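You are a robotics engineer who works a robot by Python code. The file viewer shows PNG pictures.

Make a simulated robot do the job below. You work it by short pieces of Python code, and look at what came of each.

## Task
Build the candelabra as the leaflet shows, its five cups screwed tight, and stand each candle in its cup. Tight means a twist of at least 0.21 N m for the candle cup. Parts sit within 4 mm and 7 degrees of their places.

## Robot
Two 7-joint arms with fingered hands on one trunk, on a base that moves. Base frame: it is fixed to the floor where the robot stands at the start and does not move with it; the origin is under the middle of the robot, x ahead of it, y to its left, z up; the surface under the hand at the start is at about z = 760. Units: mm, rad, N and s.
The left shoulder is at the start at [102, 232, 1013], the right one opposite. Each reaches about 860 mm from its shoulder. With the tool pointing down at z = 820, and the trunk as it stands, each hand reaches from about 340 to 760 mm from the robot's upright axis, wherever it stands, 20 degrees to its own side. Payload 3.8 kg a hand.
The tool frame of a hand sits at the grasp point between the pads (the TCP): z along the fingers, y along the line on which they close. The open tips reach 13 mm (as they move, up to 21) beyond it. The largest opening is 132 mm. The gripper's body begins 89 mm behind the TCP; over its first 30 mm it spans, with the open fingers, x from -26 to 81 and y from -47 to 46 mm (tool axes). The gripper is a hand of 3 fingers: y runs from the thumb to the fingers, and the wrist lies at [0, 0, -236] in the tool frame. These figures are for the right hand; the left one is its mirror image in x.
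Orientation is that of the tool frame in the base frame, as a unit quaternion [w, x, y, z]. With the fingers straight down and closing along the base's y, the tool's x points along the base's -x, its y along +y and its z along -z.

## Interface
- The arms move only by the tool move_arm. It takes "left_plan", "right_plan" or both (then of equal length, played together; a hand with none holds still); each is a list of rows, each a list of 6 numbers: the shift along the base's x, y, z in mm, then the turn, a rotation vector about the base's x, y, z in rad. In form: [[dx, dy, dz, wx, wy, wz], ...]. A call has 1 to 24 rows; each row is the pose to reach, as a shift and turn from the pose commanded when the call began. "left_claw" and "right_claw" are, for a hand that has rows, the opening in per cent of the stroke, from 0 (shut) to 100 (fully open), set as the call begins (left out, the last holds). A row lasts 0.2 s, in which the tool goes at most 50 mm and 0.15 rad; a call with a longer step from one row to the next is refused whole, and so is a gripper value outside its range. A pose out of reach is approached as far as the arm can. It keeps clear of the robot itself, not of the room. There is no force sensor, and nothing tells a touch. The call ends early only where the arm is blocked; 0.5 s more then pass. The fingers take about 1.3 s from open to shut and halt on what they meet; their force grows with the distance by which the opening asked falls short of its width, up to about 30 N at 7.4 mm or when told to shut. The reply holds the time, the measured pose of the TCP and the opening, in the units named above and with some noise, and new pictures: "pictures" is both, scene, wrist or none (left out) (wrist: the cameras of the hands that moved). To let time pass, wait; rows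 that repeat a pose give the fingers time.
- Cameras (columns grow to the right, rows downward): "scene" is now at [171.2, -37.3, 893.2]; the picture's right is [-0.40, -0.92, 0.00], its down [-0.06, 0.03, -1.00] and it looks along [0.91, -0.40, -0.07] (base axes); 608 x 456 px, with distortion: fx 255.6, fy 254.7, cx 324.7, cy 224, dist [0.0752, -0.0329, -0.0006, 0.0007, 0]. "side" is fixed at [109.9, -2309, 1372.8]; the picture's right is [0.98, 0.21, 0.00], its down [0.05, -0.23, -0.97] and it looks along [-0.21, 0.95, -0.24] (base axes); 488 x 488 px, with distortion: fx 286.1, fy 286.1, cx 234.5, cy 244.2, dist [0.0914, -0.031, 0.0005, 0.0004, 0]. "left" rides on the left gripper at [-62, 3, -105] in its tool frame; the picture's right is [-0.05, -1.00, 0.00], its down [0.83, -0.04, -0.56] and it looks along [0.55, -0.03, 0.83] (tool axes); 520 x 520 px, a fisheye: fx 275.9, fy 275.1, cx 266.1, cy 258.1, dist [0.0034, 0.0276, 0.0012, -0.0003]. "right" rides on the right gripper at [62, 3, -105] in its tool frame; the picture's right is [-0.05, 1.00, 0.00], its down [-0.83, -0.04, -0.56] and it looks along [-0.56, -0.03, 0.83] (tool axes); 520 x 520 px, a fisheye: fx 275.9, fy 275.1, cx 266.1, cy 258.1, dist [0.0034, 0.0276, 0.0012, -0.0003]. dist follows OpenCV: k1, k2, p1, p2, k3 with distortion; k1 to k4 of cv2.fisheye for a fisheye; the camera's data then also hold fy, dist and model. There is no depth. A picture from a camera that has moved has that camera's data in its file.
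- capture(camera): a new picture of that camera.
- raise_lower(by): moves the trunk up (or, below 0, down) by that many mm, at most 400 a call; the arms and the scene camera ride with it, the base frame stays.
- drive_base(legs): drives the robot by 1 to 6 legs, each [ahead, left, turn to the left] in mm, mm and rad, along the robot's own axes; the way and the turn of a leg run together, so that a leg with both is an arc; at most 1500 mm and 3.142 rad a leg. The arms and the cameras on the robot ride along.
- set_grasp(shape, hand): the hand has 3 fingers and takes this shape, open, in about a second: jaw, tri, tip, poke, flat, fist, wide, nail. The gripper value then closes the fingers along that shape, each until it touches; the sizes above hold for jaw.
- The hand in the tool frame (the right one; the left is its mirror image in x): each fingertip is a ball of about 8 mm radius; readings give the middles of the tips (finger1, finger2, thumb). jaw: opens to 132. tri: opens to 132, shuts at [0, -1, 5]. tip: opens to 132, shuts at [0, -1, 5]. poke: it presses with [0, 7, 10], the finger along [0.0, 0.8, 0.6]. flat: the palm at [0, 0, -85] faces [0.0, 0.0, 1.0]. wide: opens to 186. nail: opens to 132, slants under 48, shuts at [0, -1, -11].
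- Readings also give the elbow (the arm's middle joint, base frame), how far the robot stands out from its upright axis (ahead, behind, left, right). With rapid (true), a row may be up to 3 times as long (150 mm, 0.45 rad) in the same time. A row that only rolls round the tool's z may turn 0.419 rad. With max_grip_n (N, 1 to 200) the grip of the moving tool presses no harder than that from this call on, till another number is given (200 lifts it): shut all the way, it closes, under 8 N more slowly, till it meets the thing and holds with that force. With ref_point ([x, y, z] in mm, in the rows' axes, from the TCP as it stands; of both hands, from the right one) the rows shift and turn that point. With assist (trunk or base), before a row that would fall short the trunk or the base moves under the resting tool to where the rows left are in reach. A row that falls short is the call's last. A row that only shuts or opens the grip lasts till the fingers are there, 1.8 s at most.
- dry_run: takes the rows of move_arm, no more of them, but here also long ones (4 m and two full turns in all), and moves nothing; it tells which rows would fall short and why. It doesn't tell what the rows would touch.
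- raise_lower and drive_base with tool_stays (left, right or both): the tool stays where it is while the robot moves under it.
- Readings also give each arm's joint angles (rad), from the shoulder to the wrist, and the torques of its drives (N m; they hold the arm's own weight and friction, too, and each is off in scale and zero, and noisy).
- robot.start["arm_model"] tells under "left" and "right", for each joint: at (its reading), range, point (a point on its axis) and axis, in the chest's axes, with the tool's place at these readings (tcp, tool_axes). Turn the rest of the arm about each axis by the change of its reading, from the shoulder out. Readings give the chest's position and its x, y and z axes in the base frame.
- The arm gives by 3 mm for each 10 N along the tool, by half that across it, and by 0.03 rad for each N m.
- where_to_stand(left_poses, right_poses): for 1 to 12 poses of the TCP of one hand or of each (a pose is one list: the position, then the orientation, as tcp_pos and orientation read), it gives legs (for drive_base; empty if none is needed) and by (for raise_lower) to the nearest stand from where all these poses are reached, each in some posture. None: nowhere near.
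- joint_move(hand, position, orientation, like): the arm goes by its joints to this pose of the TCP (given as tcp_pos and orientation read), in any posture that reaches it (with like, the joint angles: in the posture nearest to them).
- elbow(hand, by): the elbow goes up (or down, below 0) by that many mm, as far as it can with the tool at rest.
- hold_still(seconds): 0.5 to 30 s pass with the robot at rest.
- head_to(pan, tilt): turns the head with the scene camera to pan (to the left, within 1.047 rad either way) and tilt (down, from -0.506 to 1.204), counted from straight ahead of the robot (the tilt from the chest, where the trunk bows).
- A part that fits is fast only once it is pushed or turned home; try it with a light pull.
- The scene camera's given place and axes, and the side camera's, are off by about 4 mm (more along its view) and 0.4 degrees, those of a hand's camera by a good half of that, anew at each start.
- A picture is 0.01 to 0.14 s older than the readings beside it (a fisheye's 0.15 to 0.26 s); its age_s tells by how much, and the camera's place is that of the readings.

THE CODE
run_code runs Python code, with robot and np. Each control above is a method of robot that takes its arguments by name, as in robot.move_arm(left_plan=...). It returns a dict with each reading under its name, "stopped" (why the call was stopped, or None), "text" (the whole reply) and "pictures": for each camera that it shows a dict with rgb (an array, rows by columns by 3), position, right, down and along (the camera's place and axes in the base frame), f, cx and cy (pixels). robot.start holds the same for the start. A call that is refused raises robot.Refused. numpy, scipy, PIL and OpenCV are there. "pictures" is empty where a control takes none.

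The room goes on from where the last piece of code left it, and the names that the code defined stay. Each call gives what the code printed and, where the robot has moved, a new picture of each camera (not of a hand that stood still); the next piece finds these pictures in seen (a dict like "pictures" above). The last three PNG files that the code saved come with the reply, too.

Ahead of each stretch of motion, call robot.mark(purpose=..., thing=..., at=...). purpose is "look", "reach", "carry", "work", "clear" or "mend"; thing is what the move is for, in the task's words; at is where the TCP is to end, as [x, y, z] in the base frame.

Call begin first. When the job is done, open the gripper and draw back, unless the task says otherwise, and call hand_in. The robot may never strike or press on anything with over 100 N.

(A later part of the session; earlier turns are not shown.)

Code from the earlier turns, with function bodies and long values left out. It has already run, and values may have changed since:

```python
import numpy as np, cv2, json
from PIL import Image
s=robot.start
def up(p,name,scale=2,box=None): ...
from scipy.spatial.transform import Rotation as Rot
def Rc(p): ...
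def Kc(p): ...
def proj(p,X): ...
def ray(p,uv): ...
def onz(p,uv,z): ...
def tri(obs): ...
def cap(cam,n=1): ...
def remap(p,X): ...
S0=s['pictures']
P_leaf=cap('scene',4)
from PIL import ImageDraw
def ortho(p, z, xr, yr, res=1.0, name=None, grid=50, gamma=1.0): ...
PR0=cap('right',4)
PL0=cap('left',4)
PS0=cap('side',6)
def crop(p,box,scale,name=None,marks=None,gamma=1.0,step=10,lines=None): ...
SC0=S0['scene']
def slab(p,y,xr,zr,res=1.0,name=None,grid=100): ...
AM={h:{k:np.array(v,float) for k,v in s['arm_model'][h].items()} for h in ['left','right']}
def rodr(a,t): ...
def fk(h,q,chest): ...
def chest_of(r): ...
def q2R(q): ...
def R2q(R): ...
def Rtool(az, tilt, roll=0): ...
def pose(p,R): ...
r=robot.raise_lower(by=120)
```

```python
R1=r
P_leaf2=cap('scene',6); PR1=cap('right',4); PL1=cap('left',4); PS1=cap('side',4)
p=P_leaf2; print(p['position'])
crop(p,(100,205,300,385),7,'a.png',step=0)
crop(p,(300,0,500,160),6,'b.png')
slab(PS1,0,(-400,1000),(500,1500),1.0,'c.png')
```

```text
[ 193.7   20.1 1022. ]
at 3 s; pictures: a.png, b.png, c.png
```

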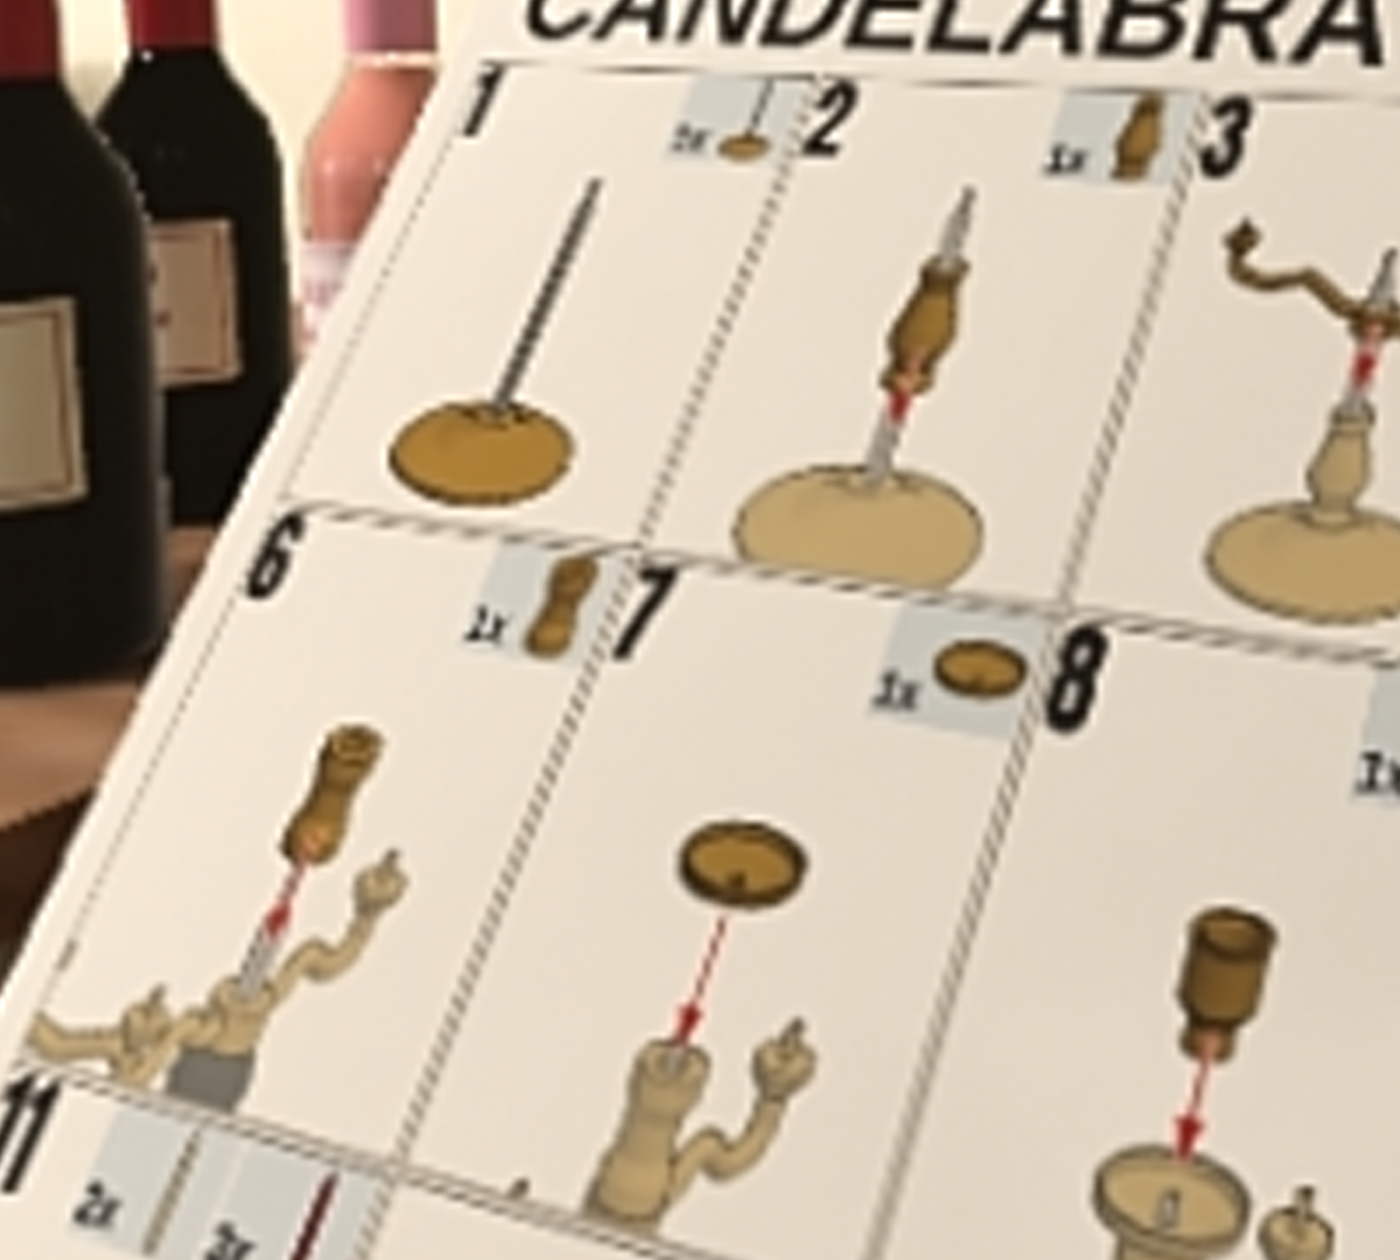

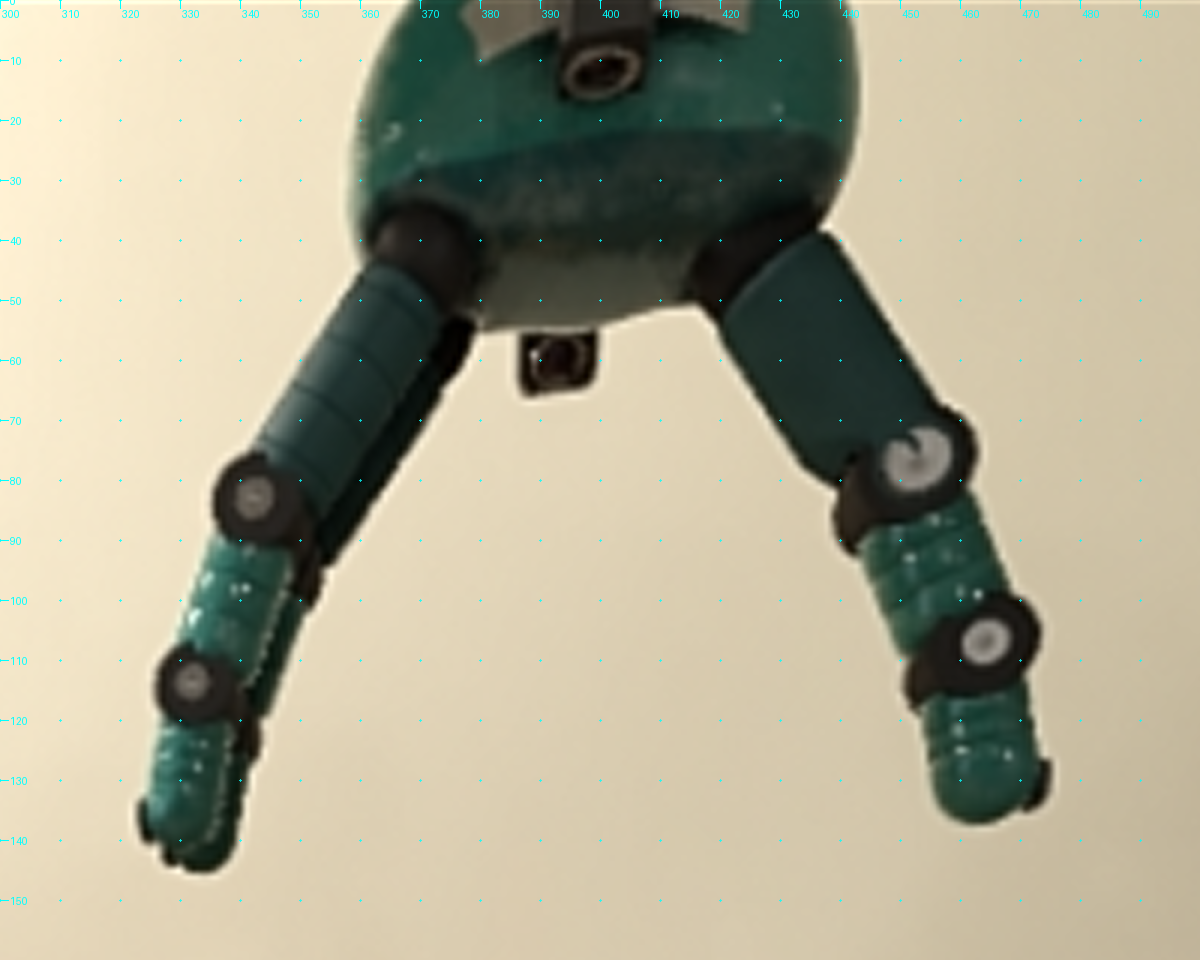

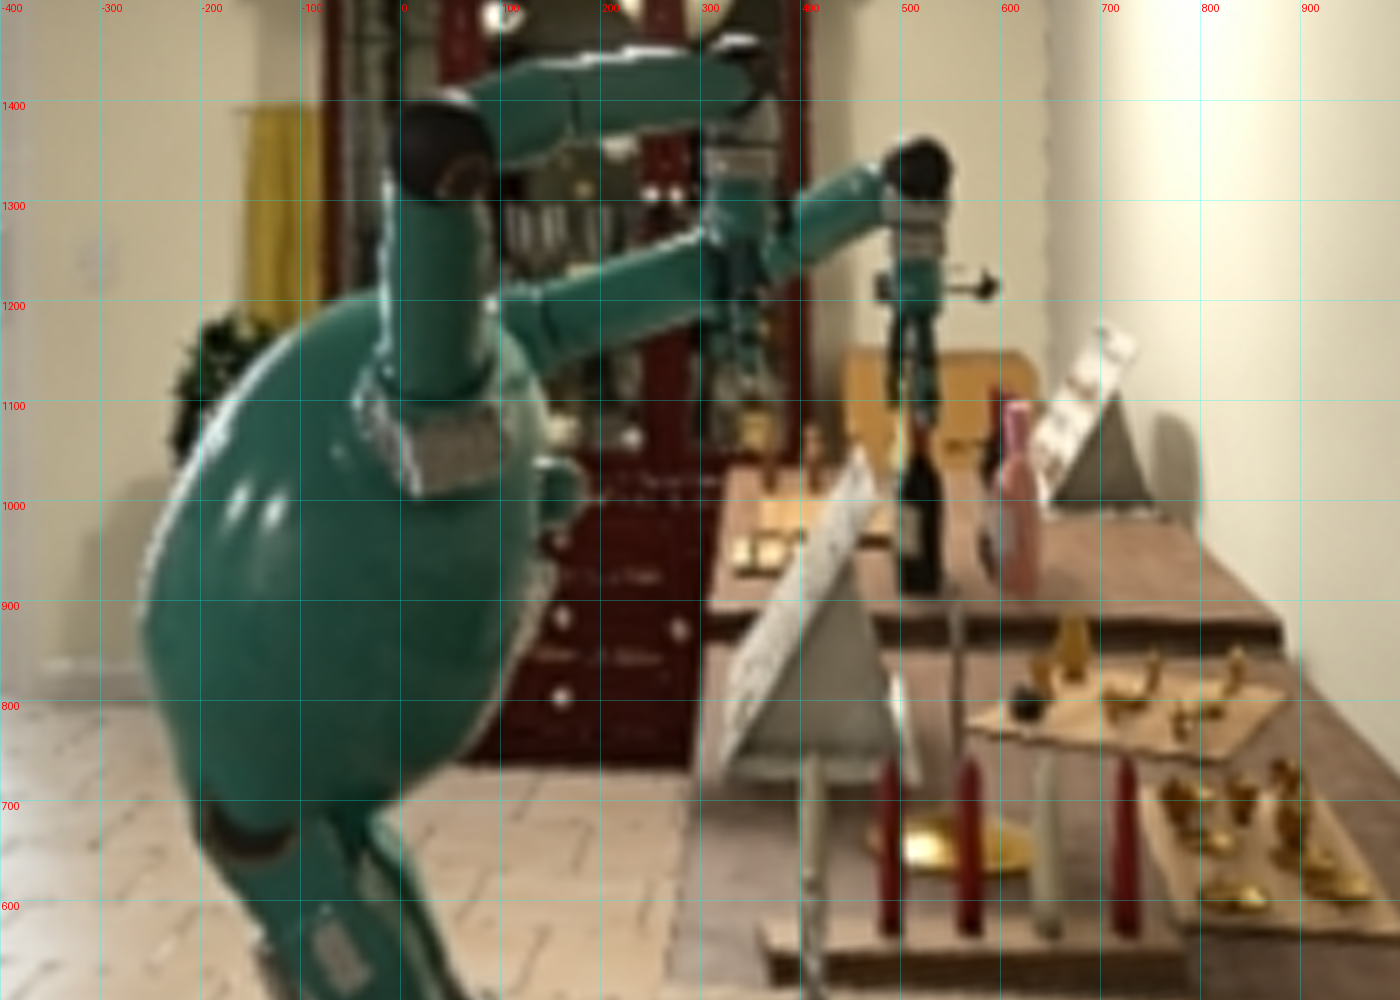

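```python
def ik(h,p,R,chest,q0,iters=60,pref=None,w=0.0):
    q=np.array(q0,float); lo,hi=AM[h]['range'].T
    for i in range(iters):
        x,Rx,P,A=fk(h,q,chest)
        e=np.r_[(p-x)/300,Rot.from_matrix(R@Rx.T).as_rotvec()]
        J=np.vstack([np.cross(A,x-P).T/300,A.T])
        n=np.linalg.norm(e)
        if n>0.4: e*=0.4/n
        Ji=J.T@np.linalg.inv(J@J.T+1e-4*np.eye(6))
        dq=Ji@e
        if w>0:
            mid=(lo+hi)/2; u=(q-mid)/((hi-lo)/2); g=-w*u**3
            dq+=(np.eye(7)-Ji@J)@g
        q=np.clip(q+dq,lo+0.02,hi-0.02)
        if n<1e-4 and w==0: break
    x,Rx,P,A=fk(h,q,chest)
    return q,np.linalg.norm(p-x),np.linalg.norm(Rot.from_matrix(R@Rx.T).as_rotvec()),P
def chest_at(bx,by,hd,ch):
    Rz=Rot.from_euler('z',hd).as_matrix(); return (Rz@ch[0]+np.array([bx,by,0]),Rz@ch[1])
CH1=chest_of(R1)
LA=np.array([457,-104,1020.]);LB=np.array([500,297,1018.]); LA0=np.array([320,-90,762.]);LB0=np.array([365,312,762.])
uu,vv=np.meshgrid(np.linspace(0,1,30),np.linspace(0,1,14))
LEAF=((1-vv)[...,None]*(LA+(LB-LA)*uu[...,None])+vv[...,None]*(LA0+(LB0-LA0)*uu[...,None])).reshape(-1,3)
def segd(a,b,Q):
    t=np.clip((Q-a)@(b-a)/((b-a)@(b-a)),0,1); return np.linalg.norm(Q-a-t[:,None]*(b-a),axis=1).min()
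def armclear(P,tcp,Q=LEAF):
    return min(segd(P[1],P[3],Q)-50,segd(P[3],P[5],Q)-45,segd(P[5],P[5]+(tcp-P[5])*0.6,Q)-50)
def scan(h,p,R,chest,n=14,seed=0):
    rng=np.random.default_rng(seed); lo,hi=AM[h]['range'].T; out=[]
    for i in range(n):
        q,e,er,P=ik(h,np.array(p,float),R,chest,lo+(hi-lo)*rng.uniform(.15,.85,7),iters=70,w=0.15)
        q,e,er,P=ik(h,np.array(p,float),R,chest,q,iters=15)
        if e<2 and er<0.02 and not any(np.abs(q-o[0]).max()<0.3 for o in out): out.append((q,P))
    return out
ch=chest_at(160,-80,0,CH1)
for name,p,R in [('vase u10',(745,278,800),Rtool(10,35,180)),('vase u50',(745,278,800),Rtool(50,35,180)),('vase u-40',(745,278,800),Rtool(-40,35,180)),('vase u90',(745,278,800),Rtool(90,35,180)),
   ('long60',(850,130,790),Rtool(60,35,180)),('long v',(850,130,790),Rtool(60,0,0)),('long v2',(850,130,790),Rtool(-120,0,0)),
   ('rod lo -60',(505,-316,825),Rtool(-60,35,180)),('rod lo -110',(505,-316,825),Rtool(-110,35,180)),('rod lo 0',(505,-316,825),Rtool(0,35,180)),('rod hi -60',(505,-316,1040),Rtool(-60,35,180)),('rod hi -110',(505,-316,1040),Rtool(-110,35,180)),('rod hi 0',(505,-316,1040),Rtool(0,35,180))]:
    print(name)
    for q,P in scan('left',p,R,ch,8): print('   ',q.round(2),'elbow',P[3].round(),'clear',round(armclear(P,np.array(p))))
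print(robot.dry_run(left_plan=[[150,100,-50,0,0,0]])['text'])
```

```text
vase u10
    [ 0.66  0.74 -0.07  1.85  0.47 -1.48 -1.01] elbow [349. 355. 892.] clear -34
    [ 0.74  1.06 -0.38  1.85 -2.49  1.29  2.43] elbow [359. 413. 967.] clear -13
    [ 0.91  1.26 -0.71  1.86  0.75 -1.13 -0.51] elbow [ 375.  434. 1032.] clear -10
    [ 2.02  1.33 -2.24  1.87 -2.42  0.64 -2.98] elbow [ 446.  389. 1203.] clear 27
vase u50
    [ 1.19 -0.36  0.95  1.73 -0.92 -1.34 -1.38] elbow [421.  14. 905.] clear -41
    [ 0.93 -0.07  0.46  1.71 -0.63 -1.63 -1.09] elbow [402. 109. 852.] clear -48
    [ 0.92  0.8  -0.44  1.71 -2.82  1.78  2.98] elbow [418. 342. 933.] clear -34
    [ 1.81  1.16 -1.85  1.73 -2.17  1.23 -2.62] elbow [ 485.  357. 1155.] clear 46
vase u-40
    [ 1.32  1.49 -1.35  1.58 -1.2   0.54  1.04] elbow [ 384.  443. 1125.] clear 65
    [ 0.78  1.27 -0.48  1.56 -1.61  0.92  1.14] elbow [ 354.  442. 1026.] clear 58
    [ 0.72  1.17 -0.32  1.56  1.44 -1.04 -2.01] elbow [350. 433. 996.] clear 55
    [ 1.    1.42 -0.88  1.57 -1.41  0.71  1.12] elbow [ 367.  448. 1080.] clear 62
    [ 0.85  1.33 -0.63  1.57  1.61 -0.84 -2.  ] elbow [ 358.  446. 1048.] clear 59
vase u90
    [ 1.28 -0.16  0.8   1.29 -1.19 -1.63 -0.46] elbow [466.  58. 926.] clear -39
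    [ 1.83  0.91 -1.83  1.3  -1.79  1.49 -2.29] elbow [ 527.  291. 1136.] clear 67
long60
    [ 1.37 -0.1   0.43  0.87 -0.86 -1.51 -0.44] elbow [488.  58. 955.] clear -43
    [ 1.33  0.04  0.08  0.87 -0.53 -1.61 -0.31] elbow [496.  95. 951.] clear -46
    [ 1.86  0.5  -1.86  0.88 -1.83  1.29 -2.74] elbow [ 556.  165. 1107.] clear 44
long v
long v2
rod lo -60
    [ 1.5   0.15 -1.27  1.83 -2.48  1.34  2.46] elbow [513.  88. 981.] clear -43
    [ 1.57  0.17 -1.33  1.83  0.69 -1.29 -0.62] elbow [ 523.   88. 1003.] clear -44
    [ 2.49  0.04 -2.06  1.83 -2.37  0.52 -2.78] elbow [ 482.  -20. 1254.] clear 30
rod lo -110
    [ 2.22  0.23 -1.97  1.56 -0.73  0.35  0.83] elbow [ 534.   51. 1197.] clear 58
    [ 1.58  0.25 -1.23  1.56  1.41 -1.05 -1.95] elbow [ 531.  110. 1013.] clear -37
    [ 1.75  0.29 -1.42  1.56 -1.57  0.85  1.21] elbow [ 546.  107. 1064.] clear 8
rod lo 0
    [ 1.46 -0.29 -1.22  1.45  0.32 -1.95  0.12] elbow [440. -30. 963.] clear -43
    [ 2.33 -0.23 -1.77  1.45 -1.83  1.31 -2.44] elbow [ 455.  -79. 1180.] clear 78
rod hi -60
    [ 2.17  0.34 -1.18  1.86  1.3  -1.28 -0.53] elbow [ 540.   82. 1214.] clear 125
rod hi -110
    [ 2.19  0.44 -1.31  1.59 -1.11  0.99  1.23] elbow [ 542.  110. 1225.] clear 133
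    [ 1.92  0.3  -0.95  1.58  1.69 -1.31 -1.81] elbow [ 552.   94. 1136.] clear 67
    [ 2.85  0.32 -2.16  1.58 -2.84 -0.66 -2.89] elbow [ 428.   42. 1378.] clear 150
rod hi 0
    [ 2.61  0.04 -1.43  1.49 -1.57  1.54 -2.7 ] elbow [ 447.  -34. 1298.] clear 183
left hand would fall short: row 1 (row 1: the arm is stretched; short by 23.0 mm and 0.0 rad; no clear posture reaches the last pose from here; it does with the base 100.0 mm ahead and 0.0 to the left; it does with the tool turned by [0.0, -0.262, 0.0] rad about the base axes; with assist the robot looks for a place from which the rows are in reach)
left fingertips at the last pose, as now bent (base frame): [[686.0, 177.0, 1052.0], [662.0, 177.0, 1052.0], [674.0, 28.0, 1053.0]]
at 3 s; pictures: scene, side
```

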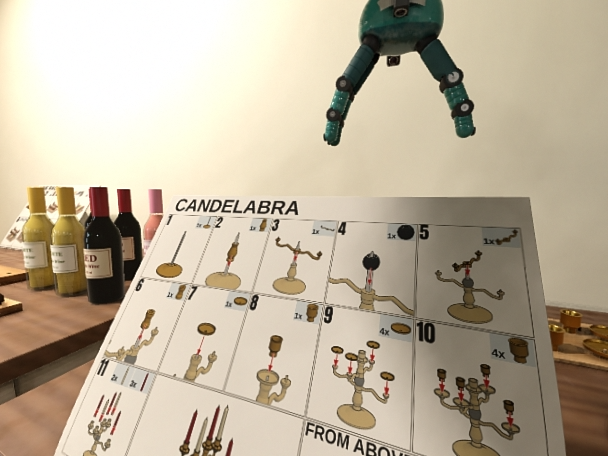

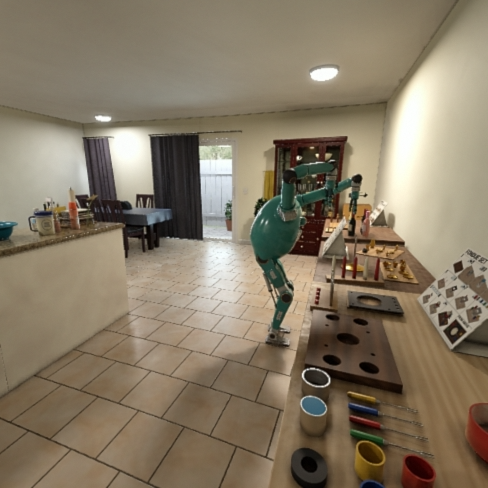

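```python
def swivel_set(h,p,R,chest,q0):
    # analytic-ish sweep of the self-motion from one seed
    out=[]
    q,e,er,P=ik(h,np.array(p,float),R,chest,q0,iters=80,w=0.1); q,e,er,P=ik(h,np.array(p,float),R,chest,q,iters=20)
    if e>2 or er>0.02: return out,e
    lo,hi=AM[h]['range'].T
    out.append((q,P))
    for sg in (1,-1):
        qq=q.copy(); nprev=None
        for k in range(14):
            x,Rx,P,A=fk(h,qq,chest); J=np.vstack([np.cross(A,x-P).T/300,A.T]); n=np.linalg.svd(J)[2][-1]
            if nprev is None: n=n*np.sign(n[2])*sg
            elif n@nprev<0: n=-n
            nprev=n; qn=qq+0.15*n
            if (qn<lo+0.03).any() or (qn>hi-0.03).any(): break
            qq,e,er,P=ik(h,np.array(p,float),R,chest,qn,iters=6)
            if e>2: break
            out.append((qq,P))
    return out,0
qL=np.array(R1['left_joint angles'])
cases=[('vase',(745,278,800),Rtool(-60,35,180)),('vase-90',(745,278,800),Rtool(-90,35,180)),('long',(850,130,780),Rtool(-120,28,180)),('longhi',(850,130,1080),Rtool(-120,28,180)),('ball',(653,91,785),Rtool(-90,25,180)),
 ('short',(775,155,780),Rtool(-120,0,180)),('short2',(775,155,780),Rtool(60,0,180)),('rodlo',(505,-316,825),Rtool(-110,35,180)),('rodlo130',(505,-316,825),Rtool(-135,35,180)),('rodhi',(505,-316,1040),Rtool(-110,35,180)),('rodshort',(505,-316,1000),Rtool(-198,0,180))]
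for st in [(170,-40,-30),(170,-90,-20)]:
    ch=chest_at(st[0],st[1],np.radians(st[2]),CH1); print(st)
    for name,p,R in cases:
        o,e=swivel_set('left',p,R,ch,[2.1,0.7,-1.4,1.4,-1.2,1.0,1.0])
        if not o: print('  ',name,'none',round(e)); continue
        o0=o[0]; o.sort(key=lambda a:a[1][3][2])
        print('  ',name,o0[0].round(2),'elb',o0[1][3].round(),'clear',round(armclear(o0[1],np.array(p))),'| by elbow z:',[(int(P[3][2]),int(armclear(P,np.array(p)))) for q,P in o[::4]])
```

```text
(170, -40, -30)
   vase [ 0.77  2.08 -1.51  1.77  0.34  0.51 -0.55] elb [ 510.  386. 1241.] clear 116 | by elbow z: [(1183, 104), (1211, 111), (1227, 114), (1237, 115), (1245, 116), (1252, 118), (1257, 121), (1259, 121)]
   vase-90 [ 0.62  1.95 -1.25  1.45 -0.06  0.92 -0.59] elb [ 534.  385. 1204.] clear 102 | by elbow z: [(1200, 108), (1202, 104), (1203, 102), (1203, 102), (1204, 104), (1205, 107), (1215, 112)]
   long [ 1.2   1.39 -1.2   0.94 -0.88  1.34 -0.35] elb [ 631.  288. 1090.] clear 37 | by elbow z: [(962, -38), (995, -20), (1035, 2), (1073, 26), (1104, 45), (1130, 60), (1151, 71)]
   longhi [ 1.86  1.56 -1.27  0.9  -0.96  1.89 -0.07] elb [ 622.  285. 1213.] clear 98 | by elbow z: [(1191, 88), (1219, 101), (1245, 113), (1272, 123)]
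   ball [ 0.8   1.92 -1.11  2.2  -1.31  0.45  0.86] elb [ 541.  379. 1203.] clear 82 | by elbow z: [(1094, 31), (1183, 72), (1200, 81), (1202, 82), (1203, 82), (1203, 82), (1204, 83)]
   short [ 1.13  1.68 -1.19  1.76 -1.51  1.09  0.39] elb [ 590.  347. 1152.] clear 70 | by elbow z: [(940, -41), (1020, -22), (1093, 32), (1137, 61), (1164, 77), (1186, 89), (1212, 102)]
   short2 [ 1.04  1.67 -1.07  1.76 -1.53  1.12 -2.75] elb [ 588.  350. 1145.] clear 66 | by elbow z: [(939, -41), (1019, -22), (1093, 32), (1137, 61), (1164, 77), (1186, 89), (1211, 102)]
   rodlo [ 1.46  0.76 -1.22  1.97 -1.96  0.95  1.7 ] elb [ 658.   91. 1031.] clear 14 | by elbow z: [(831, -46), (850, -43), (906, -40), (987, -10), (1074, 36), (1157, 74), (1221, 76), (1247, 76)]
   rodlo130 [ 1.61  0.75 -1.35  1.75 -1.43  0.9   0.95] elb [ 663.   68. 1068.] clear 33 | by elbow z: [(857, -40), (888, -40), (950, -33), (1028, 12), (1105, 51), (1169, 79), (1211, 97), (1236, 107)]
   rodhi [ 1.99  0.92 -1.18  2.   -1.41  1.05  1.73] elb [ 665.   86. 1202.] clear 91 | by elbow z: [(988, -16), (1054, 25), (1138, 65), (1221, 98), (1293, 121), (1348, 134), (1383, 139)]
   rodshort [ 2.25  0.55 -1.44  1.58 -1.22  1.49  0.13] elb [ 608.  -36. 1249.] clear 111 | by elbow z: [(1129, 62), (1209, 97), (1285, 122), (1343, 136), (1379, 140)]
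(170, -90, -20)
   vase [ 0.73  1.92 -1.21  1.58 -0.14  0.61 -0.15] elb [ 460.  390. 1199.] clear 97 | by elbow z: [(1150, 87), (1188, 93), (1196, 95), (1198, 96), (1199, 96), (1200, 96), (1201, 97)]
   vase-90 [ 0.8   1.73 -1.1   1.23 -0.44  1.11 -0.37] elb [ 489.  383. 1146.] clear 84 | by elbow z: [(993, 26), (1055, 53), (1106, 69), (1136, 80), (1153, 87), (1167, 94), (1180, 102)]
   long [ 1.41  1.08 -1.27  0.52 -0.97  1.52 -0.52] elb [ 616.  219. 1065.] clear 21 | by elbow z: [(1008, -14), (1019, -8), (1036, 1), (1055, 14), (1074, 27), (1090, 38), (1101, 45)]
   longhi none 3
   ball [ 0.93  1.77 -1.1   2.07 -1.27  0.66  0.71] elb [ 491.  380. 1165.] clear 52 | by elbow z: [(945, -20), (1041, -10), (1119, 26), (1155, 45), (1173, 56), (1187, 64), (1202, 72)]
   short [ 1.32  1.5  -1.28  1.61 -1.53  1.18  0.25] elb [ 558.  326. 1130.] clear 60 | by elbow z: [(923, -39), (987, -39), (1055, -2), (1108, 43), (1148, 73), (1183, 95), (1218, 112)]
   short2 none 0
   rodlo [ 1.52  0.7  -1.29  1.97 -1.88  0.92  1.59] elb [ 630.   99. 1039.] clear 10 | by elbow z: [(832, -46), (853, -43), (911, -40), (994, -18), (1083, 36), (1169, 74), (1235, 76), (1252, 76)]
   rodlo130 [ 1.64  0.66 -1.37  1.74 -1.38  0.94  0.84] elb [ 635.   73. 1067.] clear 27 | by elbow z: [(862, -46), (899, -43), (966, -37), (1046, 15), (1123, 59), (1182, 89), (1219, 107)]
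   rodhi [ 2.01  0.85 -1.18  1.99 -1.35  1.04  1.61] elb [ 636.   97. 1202.] clear 97 | by elbow z: [(986, -27), (1052, 18), (1137, 65), (1222, 106), (1295, 135), (1349, 149), (1383, 149)]
   rodshort [ 2.28  0.49 -1.42  1.62 -1.21  1.48  0.07] elb [ 590.  -30. 1253.] clear 122 | by elbow z: [(1128, 61), (1212, 104), (1290, 136), (1350, 156), (1385, 163)]
at 3 s; pictures: none, as the robot has not moved
```

```python
robot.mark(purpose="reach",thing="vase-shaped stem part",at=[627,-300,1105])
r=robot.drive_base(legs=[[174,5,-0.5236]])
print(r['text'])
```

```text
time_s: 5.2
left_tcp_pos: [616.2, -311.6, 1106.4]
left_orientation: [-0.001, 0.27, 0.963, 0.002]
left_width: 132.0
left_shape: jaw
left_fingertips: [[-11.8, 74.5, 4.8], [12.3, 73.8, 4.6], [0.2, -74.8, 4.1]]
left_joint angles: [2.19, 0.599, -1.127, 1.176, -1.367, 1.901, -0.447]
left_joint torques: [14.07, 3.55, 2.63, 0.37, -0.22, -0.03, 0.02]
left_elbow: [614.2, -29.7, 1242.7]
right_tcp_pos: [277.2, -467.8, 1190.1]
right_orientation: [0.0, 0.269, 0.963, 0.001]
right_width: 131.9
right_shape: jaw
right_fingertips: [[12.8, 73.5, 4.6], [-12.6, 73.5, 4.7], [0.0, -74.9, 4.4]]
right_joint angles: [0.646, 2.45, 0.22, 1.895, -0.592, 1.698, 2.133]
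right_joint torques: [5.11, 7.04, 5.81, -4.58, 0.0, 0.01, 0.05]
right_elbow: [-13.9, -455.4, 1365.5]
trunk travel left (down, up): [-420.0, 61.0]
robot x, y, heading: [165.5, -41.8, -0.549]
stands out: [613.0, 280.0, 314.0, 528.0]
chest position: [188.6, -56.5, 1122.3]
chest axes: [[0.7984, -0.4846, -0.3573], [0.5189, 0.8548, 0.0002], [0.3053, -0.1855, 0.934]]
head pan, tilt: [0.218, 0.099]
at 5 s; pictures: scene, right, left, side
```

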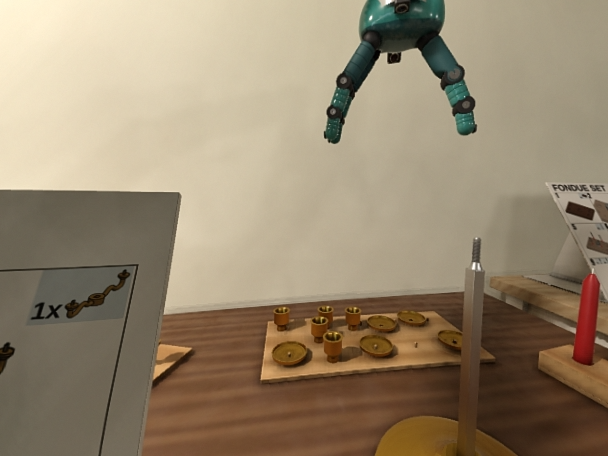

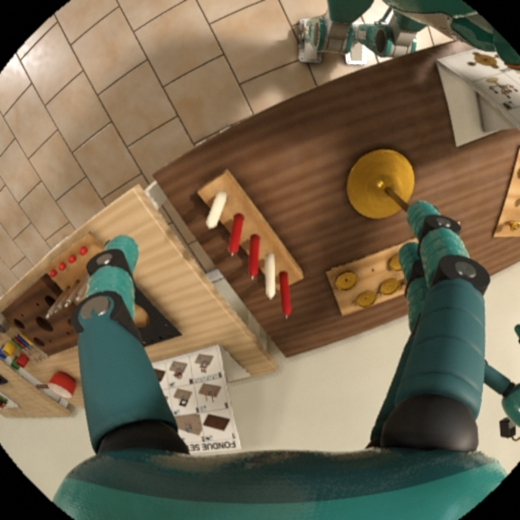

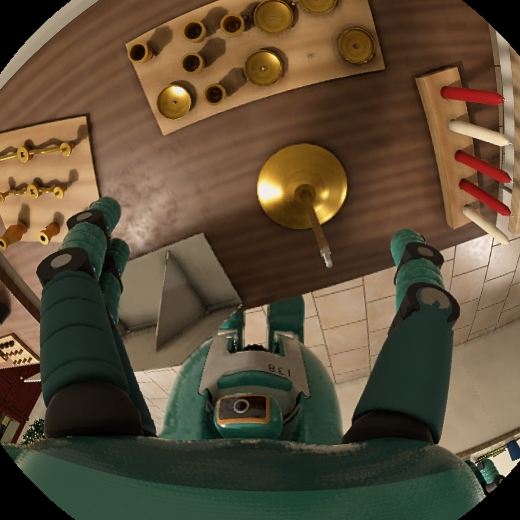

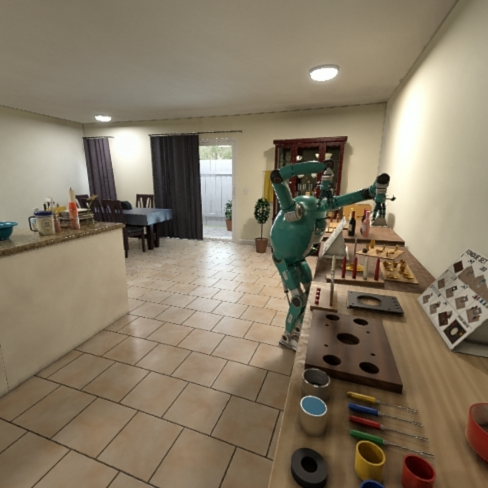

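```python
R2=r
SC2=cap('scene',6); PR2=cap('right',4); PL2=cap('left',6)
crop(SC2,(440,225,510,345),11,'a.png')
crop(PL2,(290,180,350,275),12,'b.png',gamma=0.8)
crop(PL2,(0,105,115,260),9,'c.png',gamma=0.8)
```

```text
at 5 s; pictures: a.png, b.png, c.png
```

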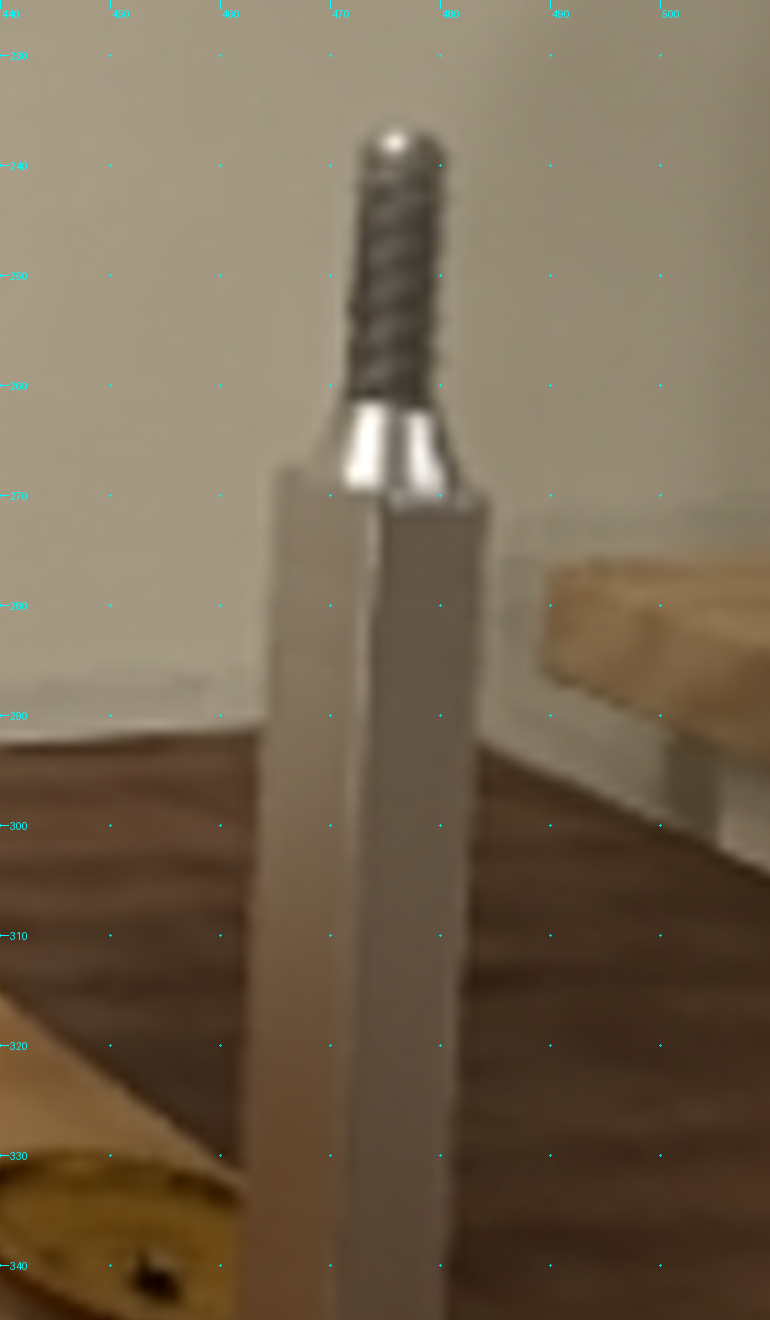

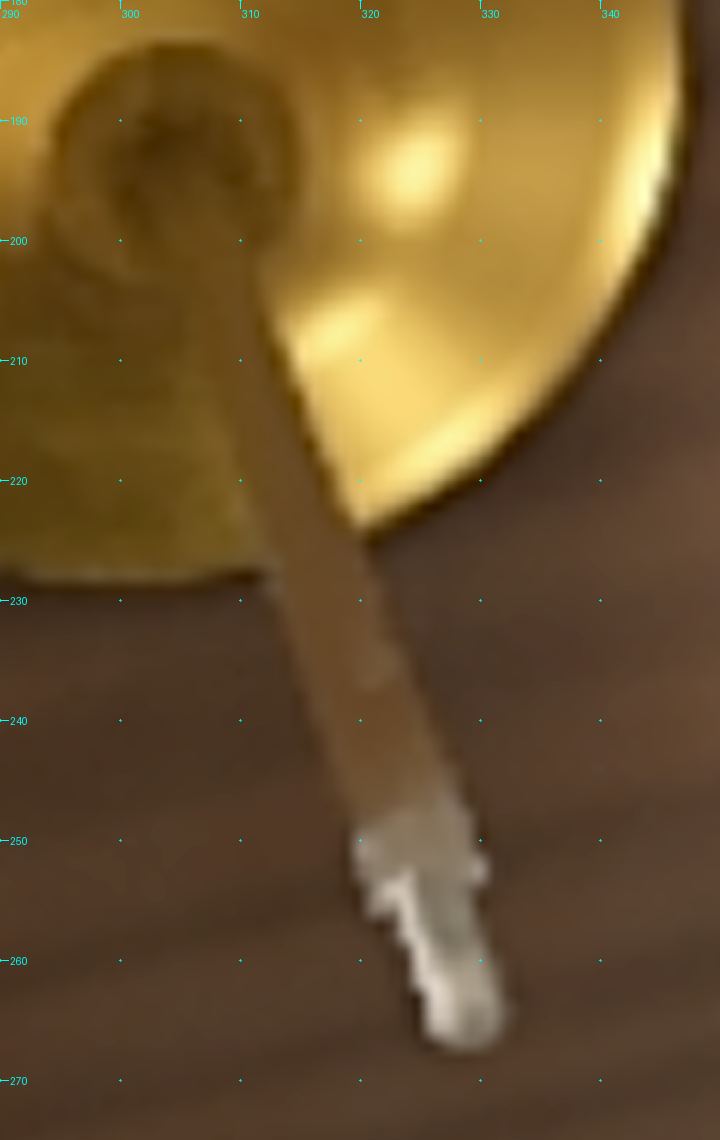

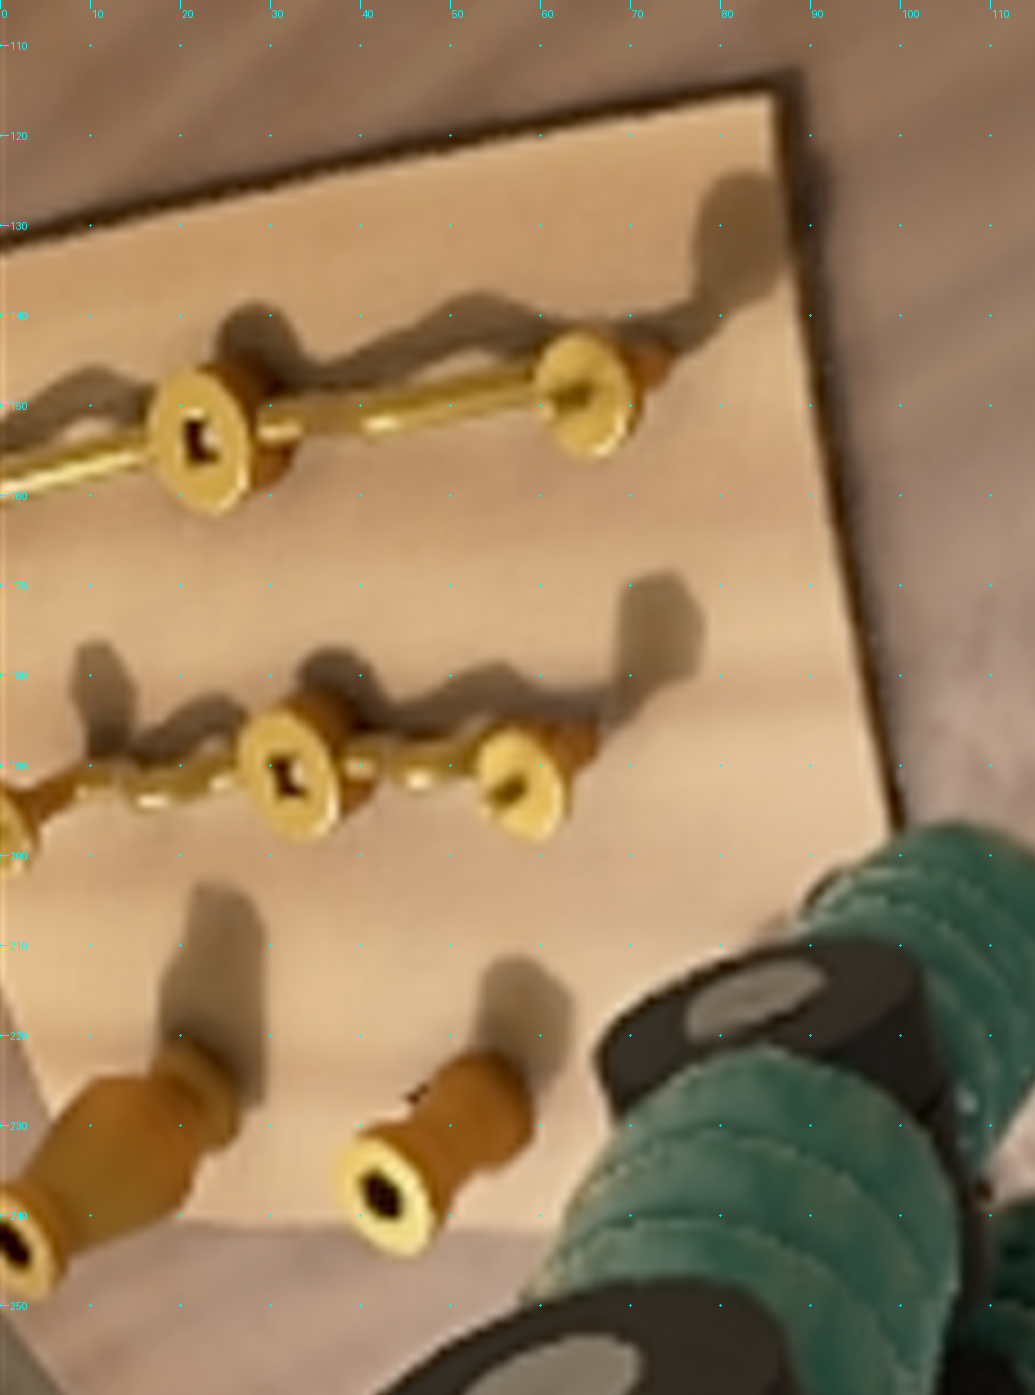

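```python
crop(SC2,(255,295,500,390),7,'a.png',gamma=0.8)
crop(PL2,(115,0,395,140),6,'b.png',gamma=0.8)
ortho(PL2,765,(560,980),(-80,380),0.4,'c.png',gamma=0.8)
```

```text
at 5 s; pictures: a.png, b.png, c.png
```

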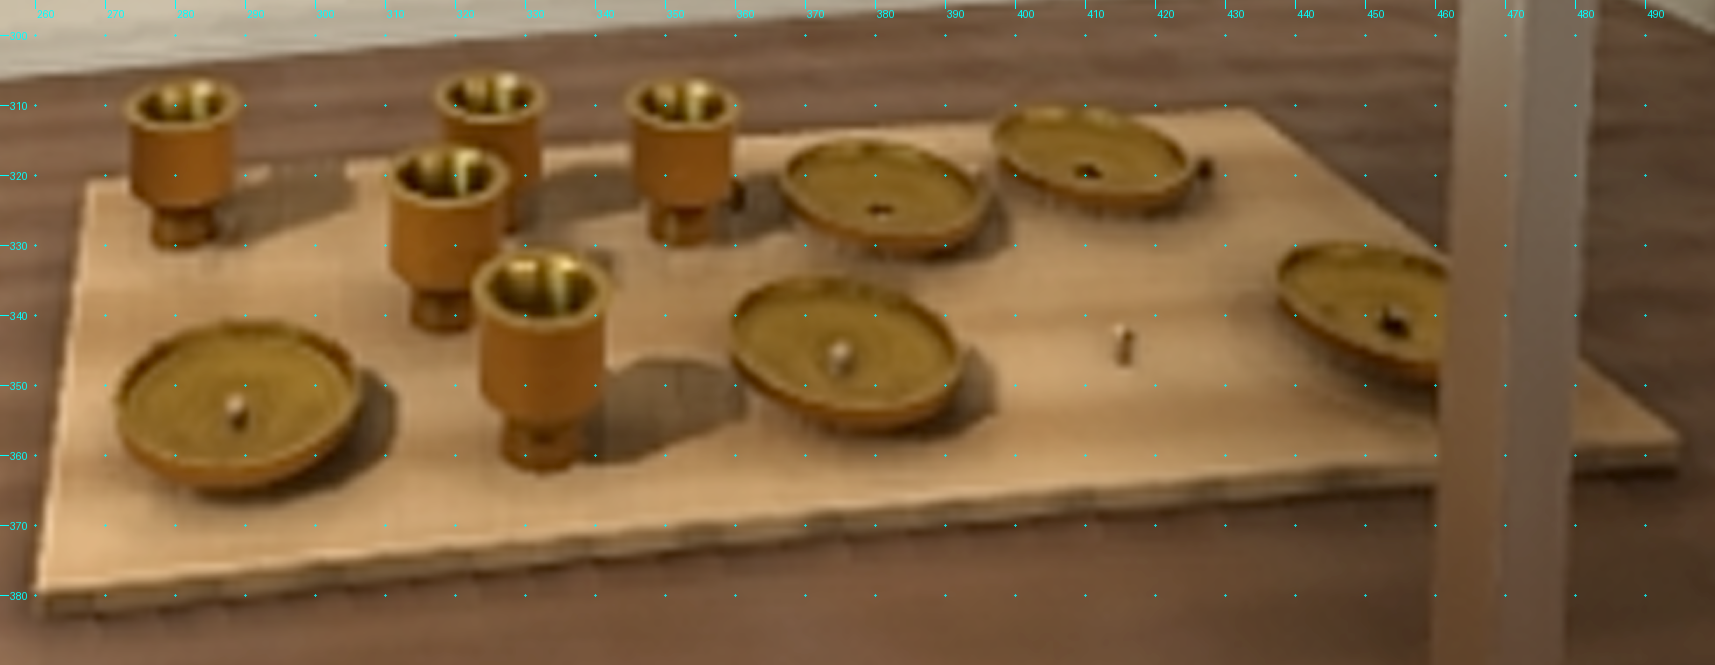

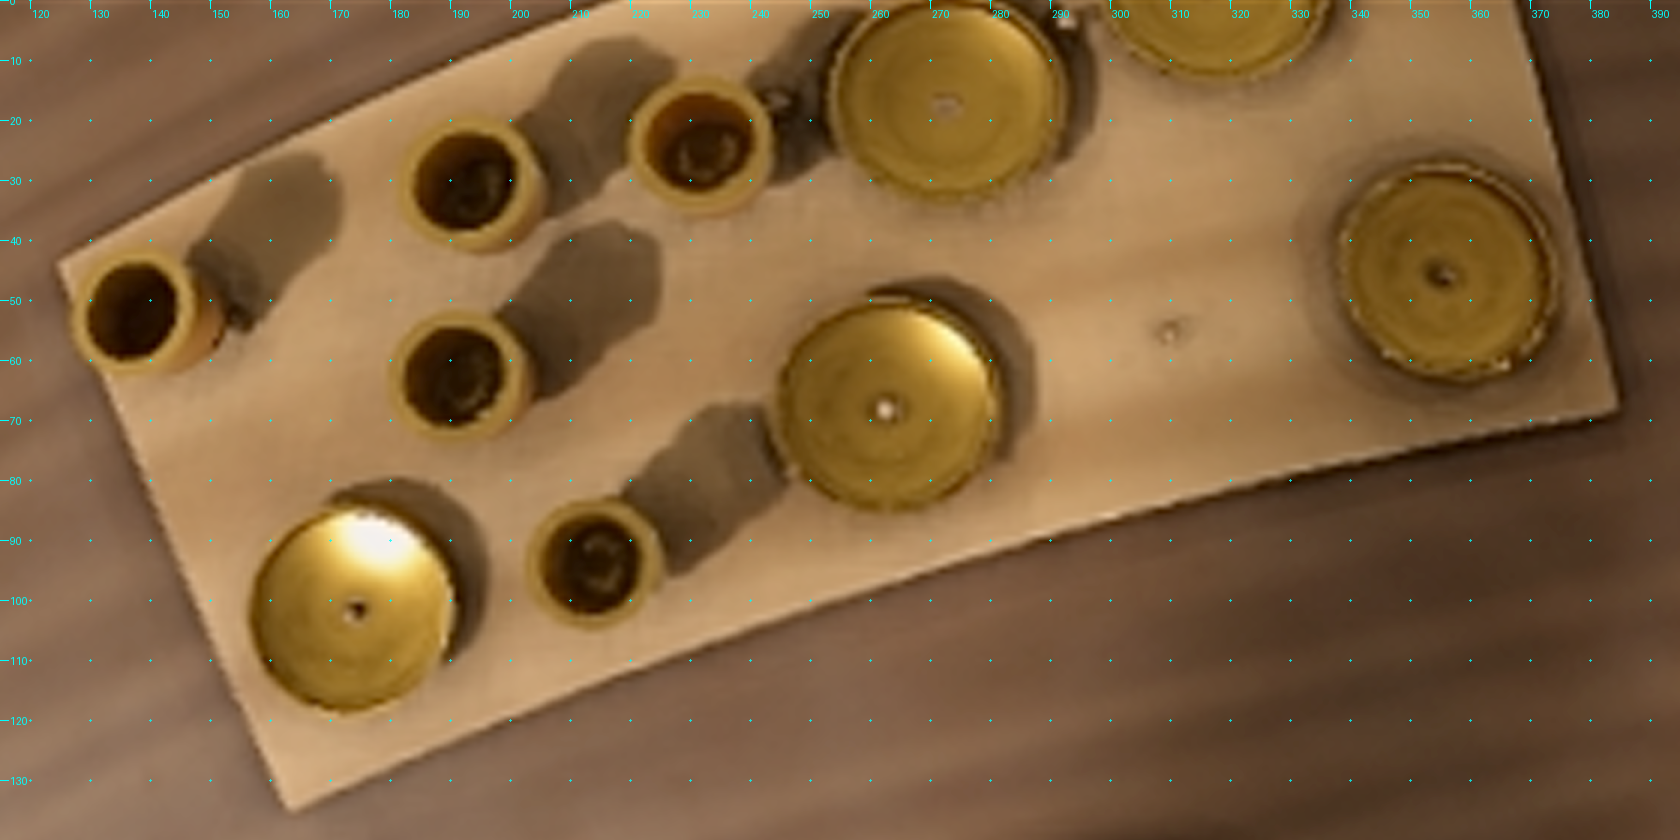

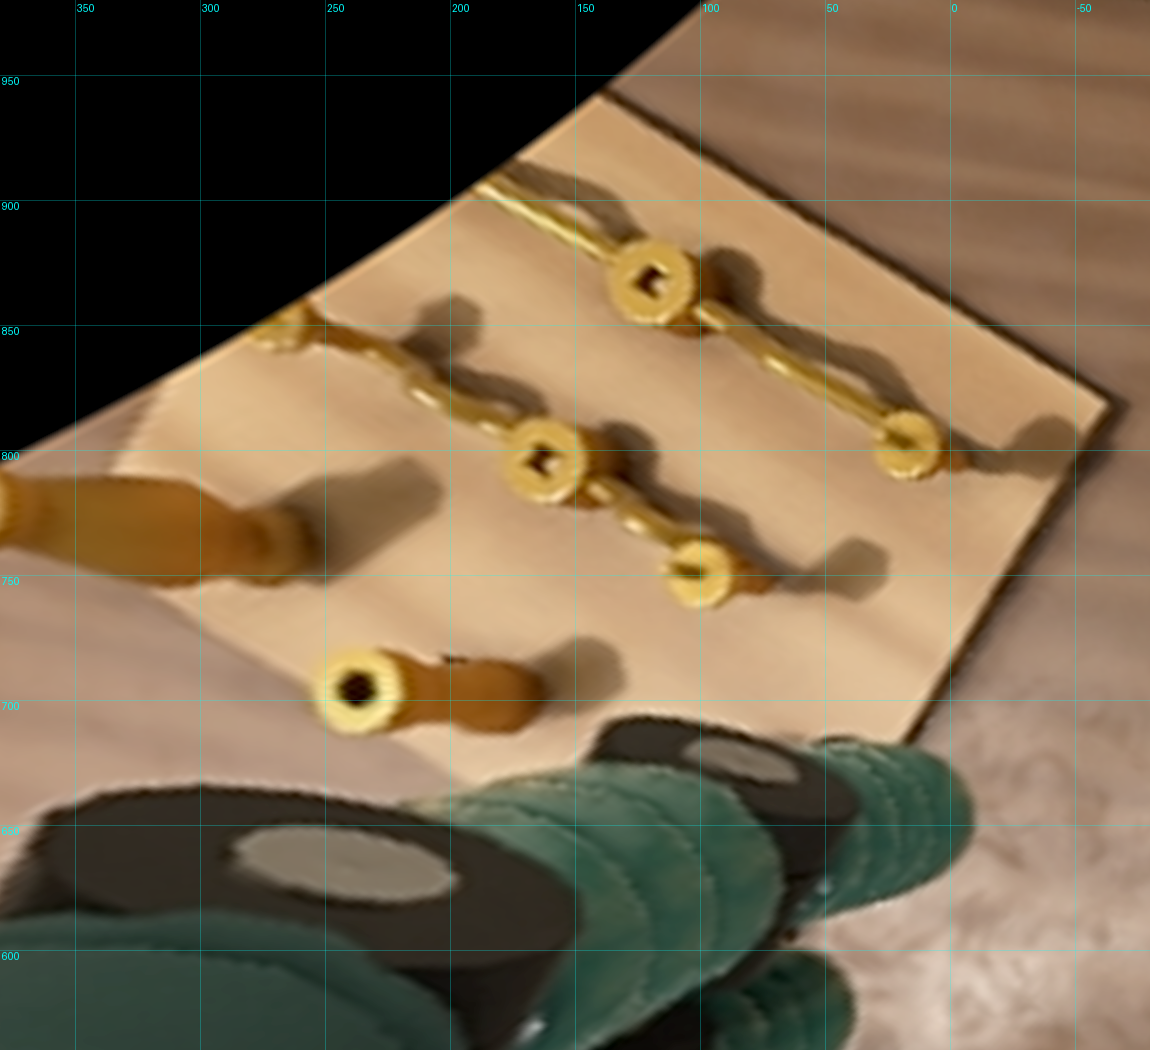

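```python
crop(PL1,(365,0,520,230),6,'a.png',gamma=0.8)
crop(PR1,(175,175,420,345),6.5,'b.png',gamma=0.8)
crop(PL1,(55,0,295,100),7,'c.png',gamma=0.8)
```

```text
at 5 s; pictures: a.png, b.png, c.png
```

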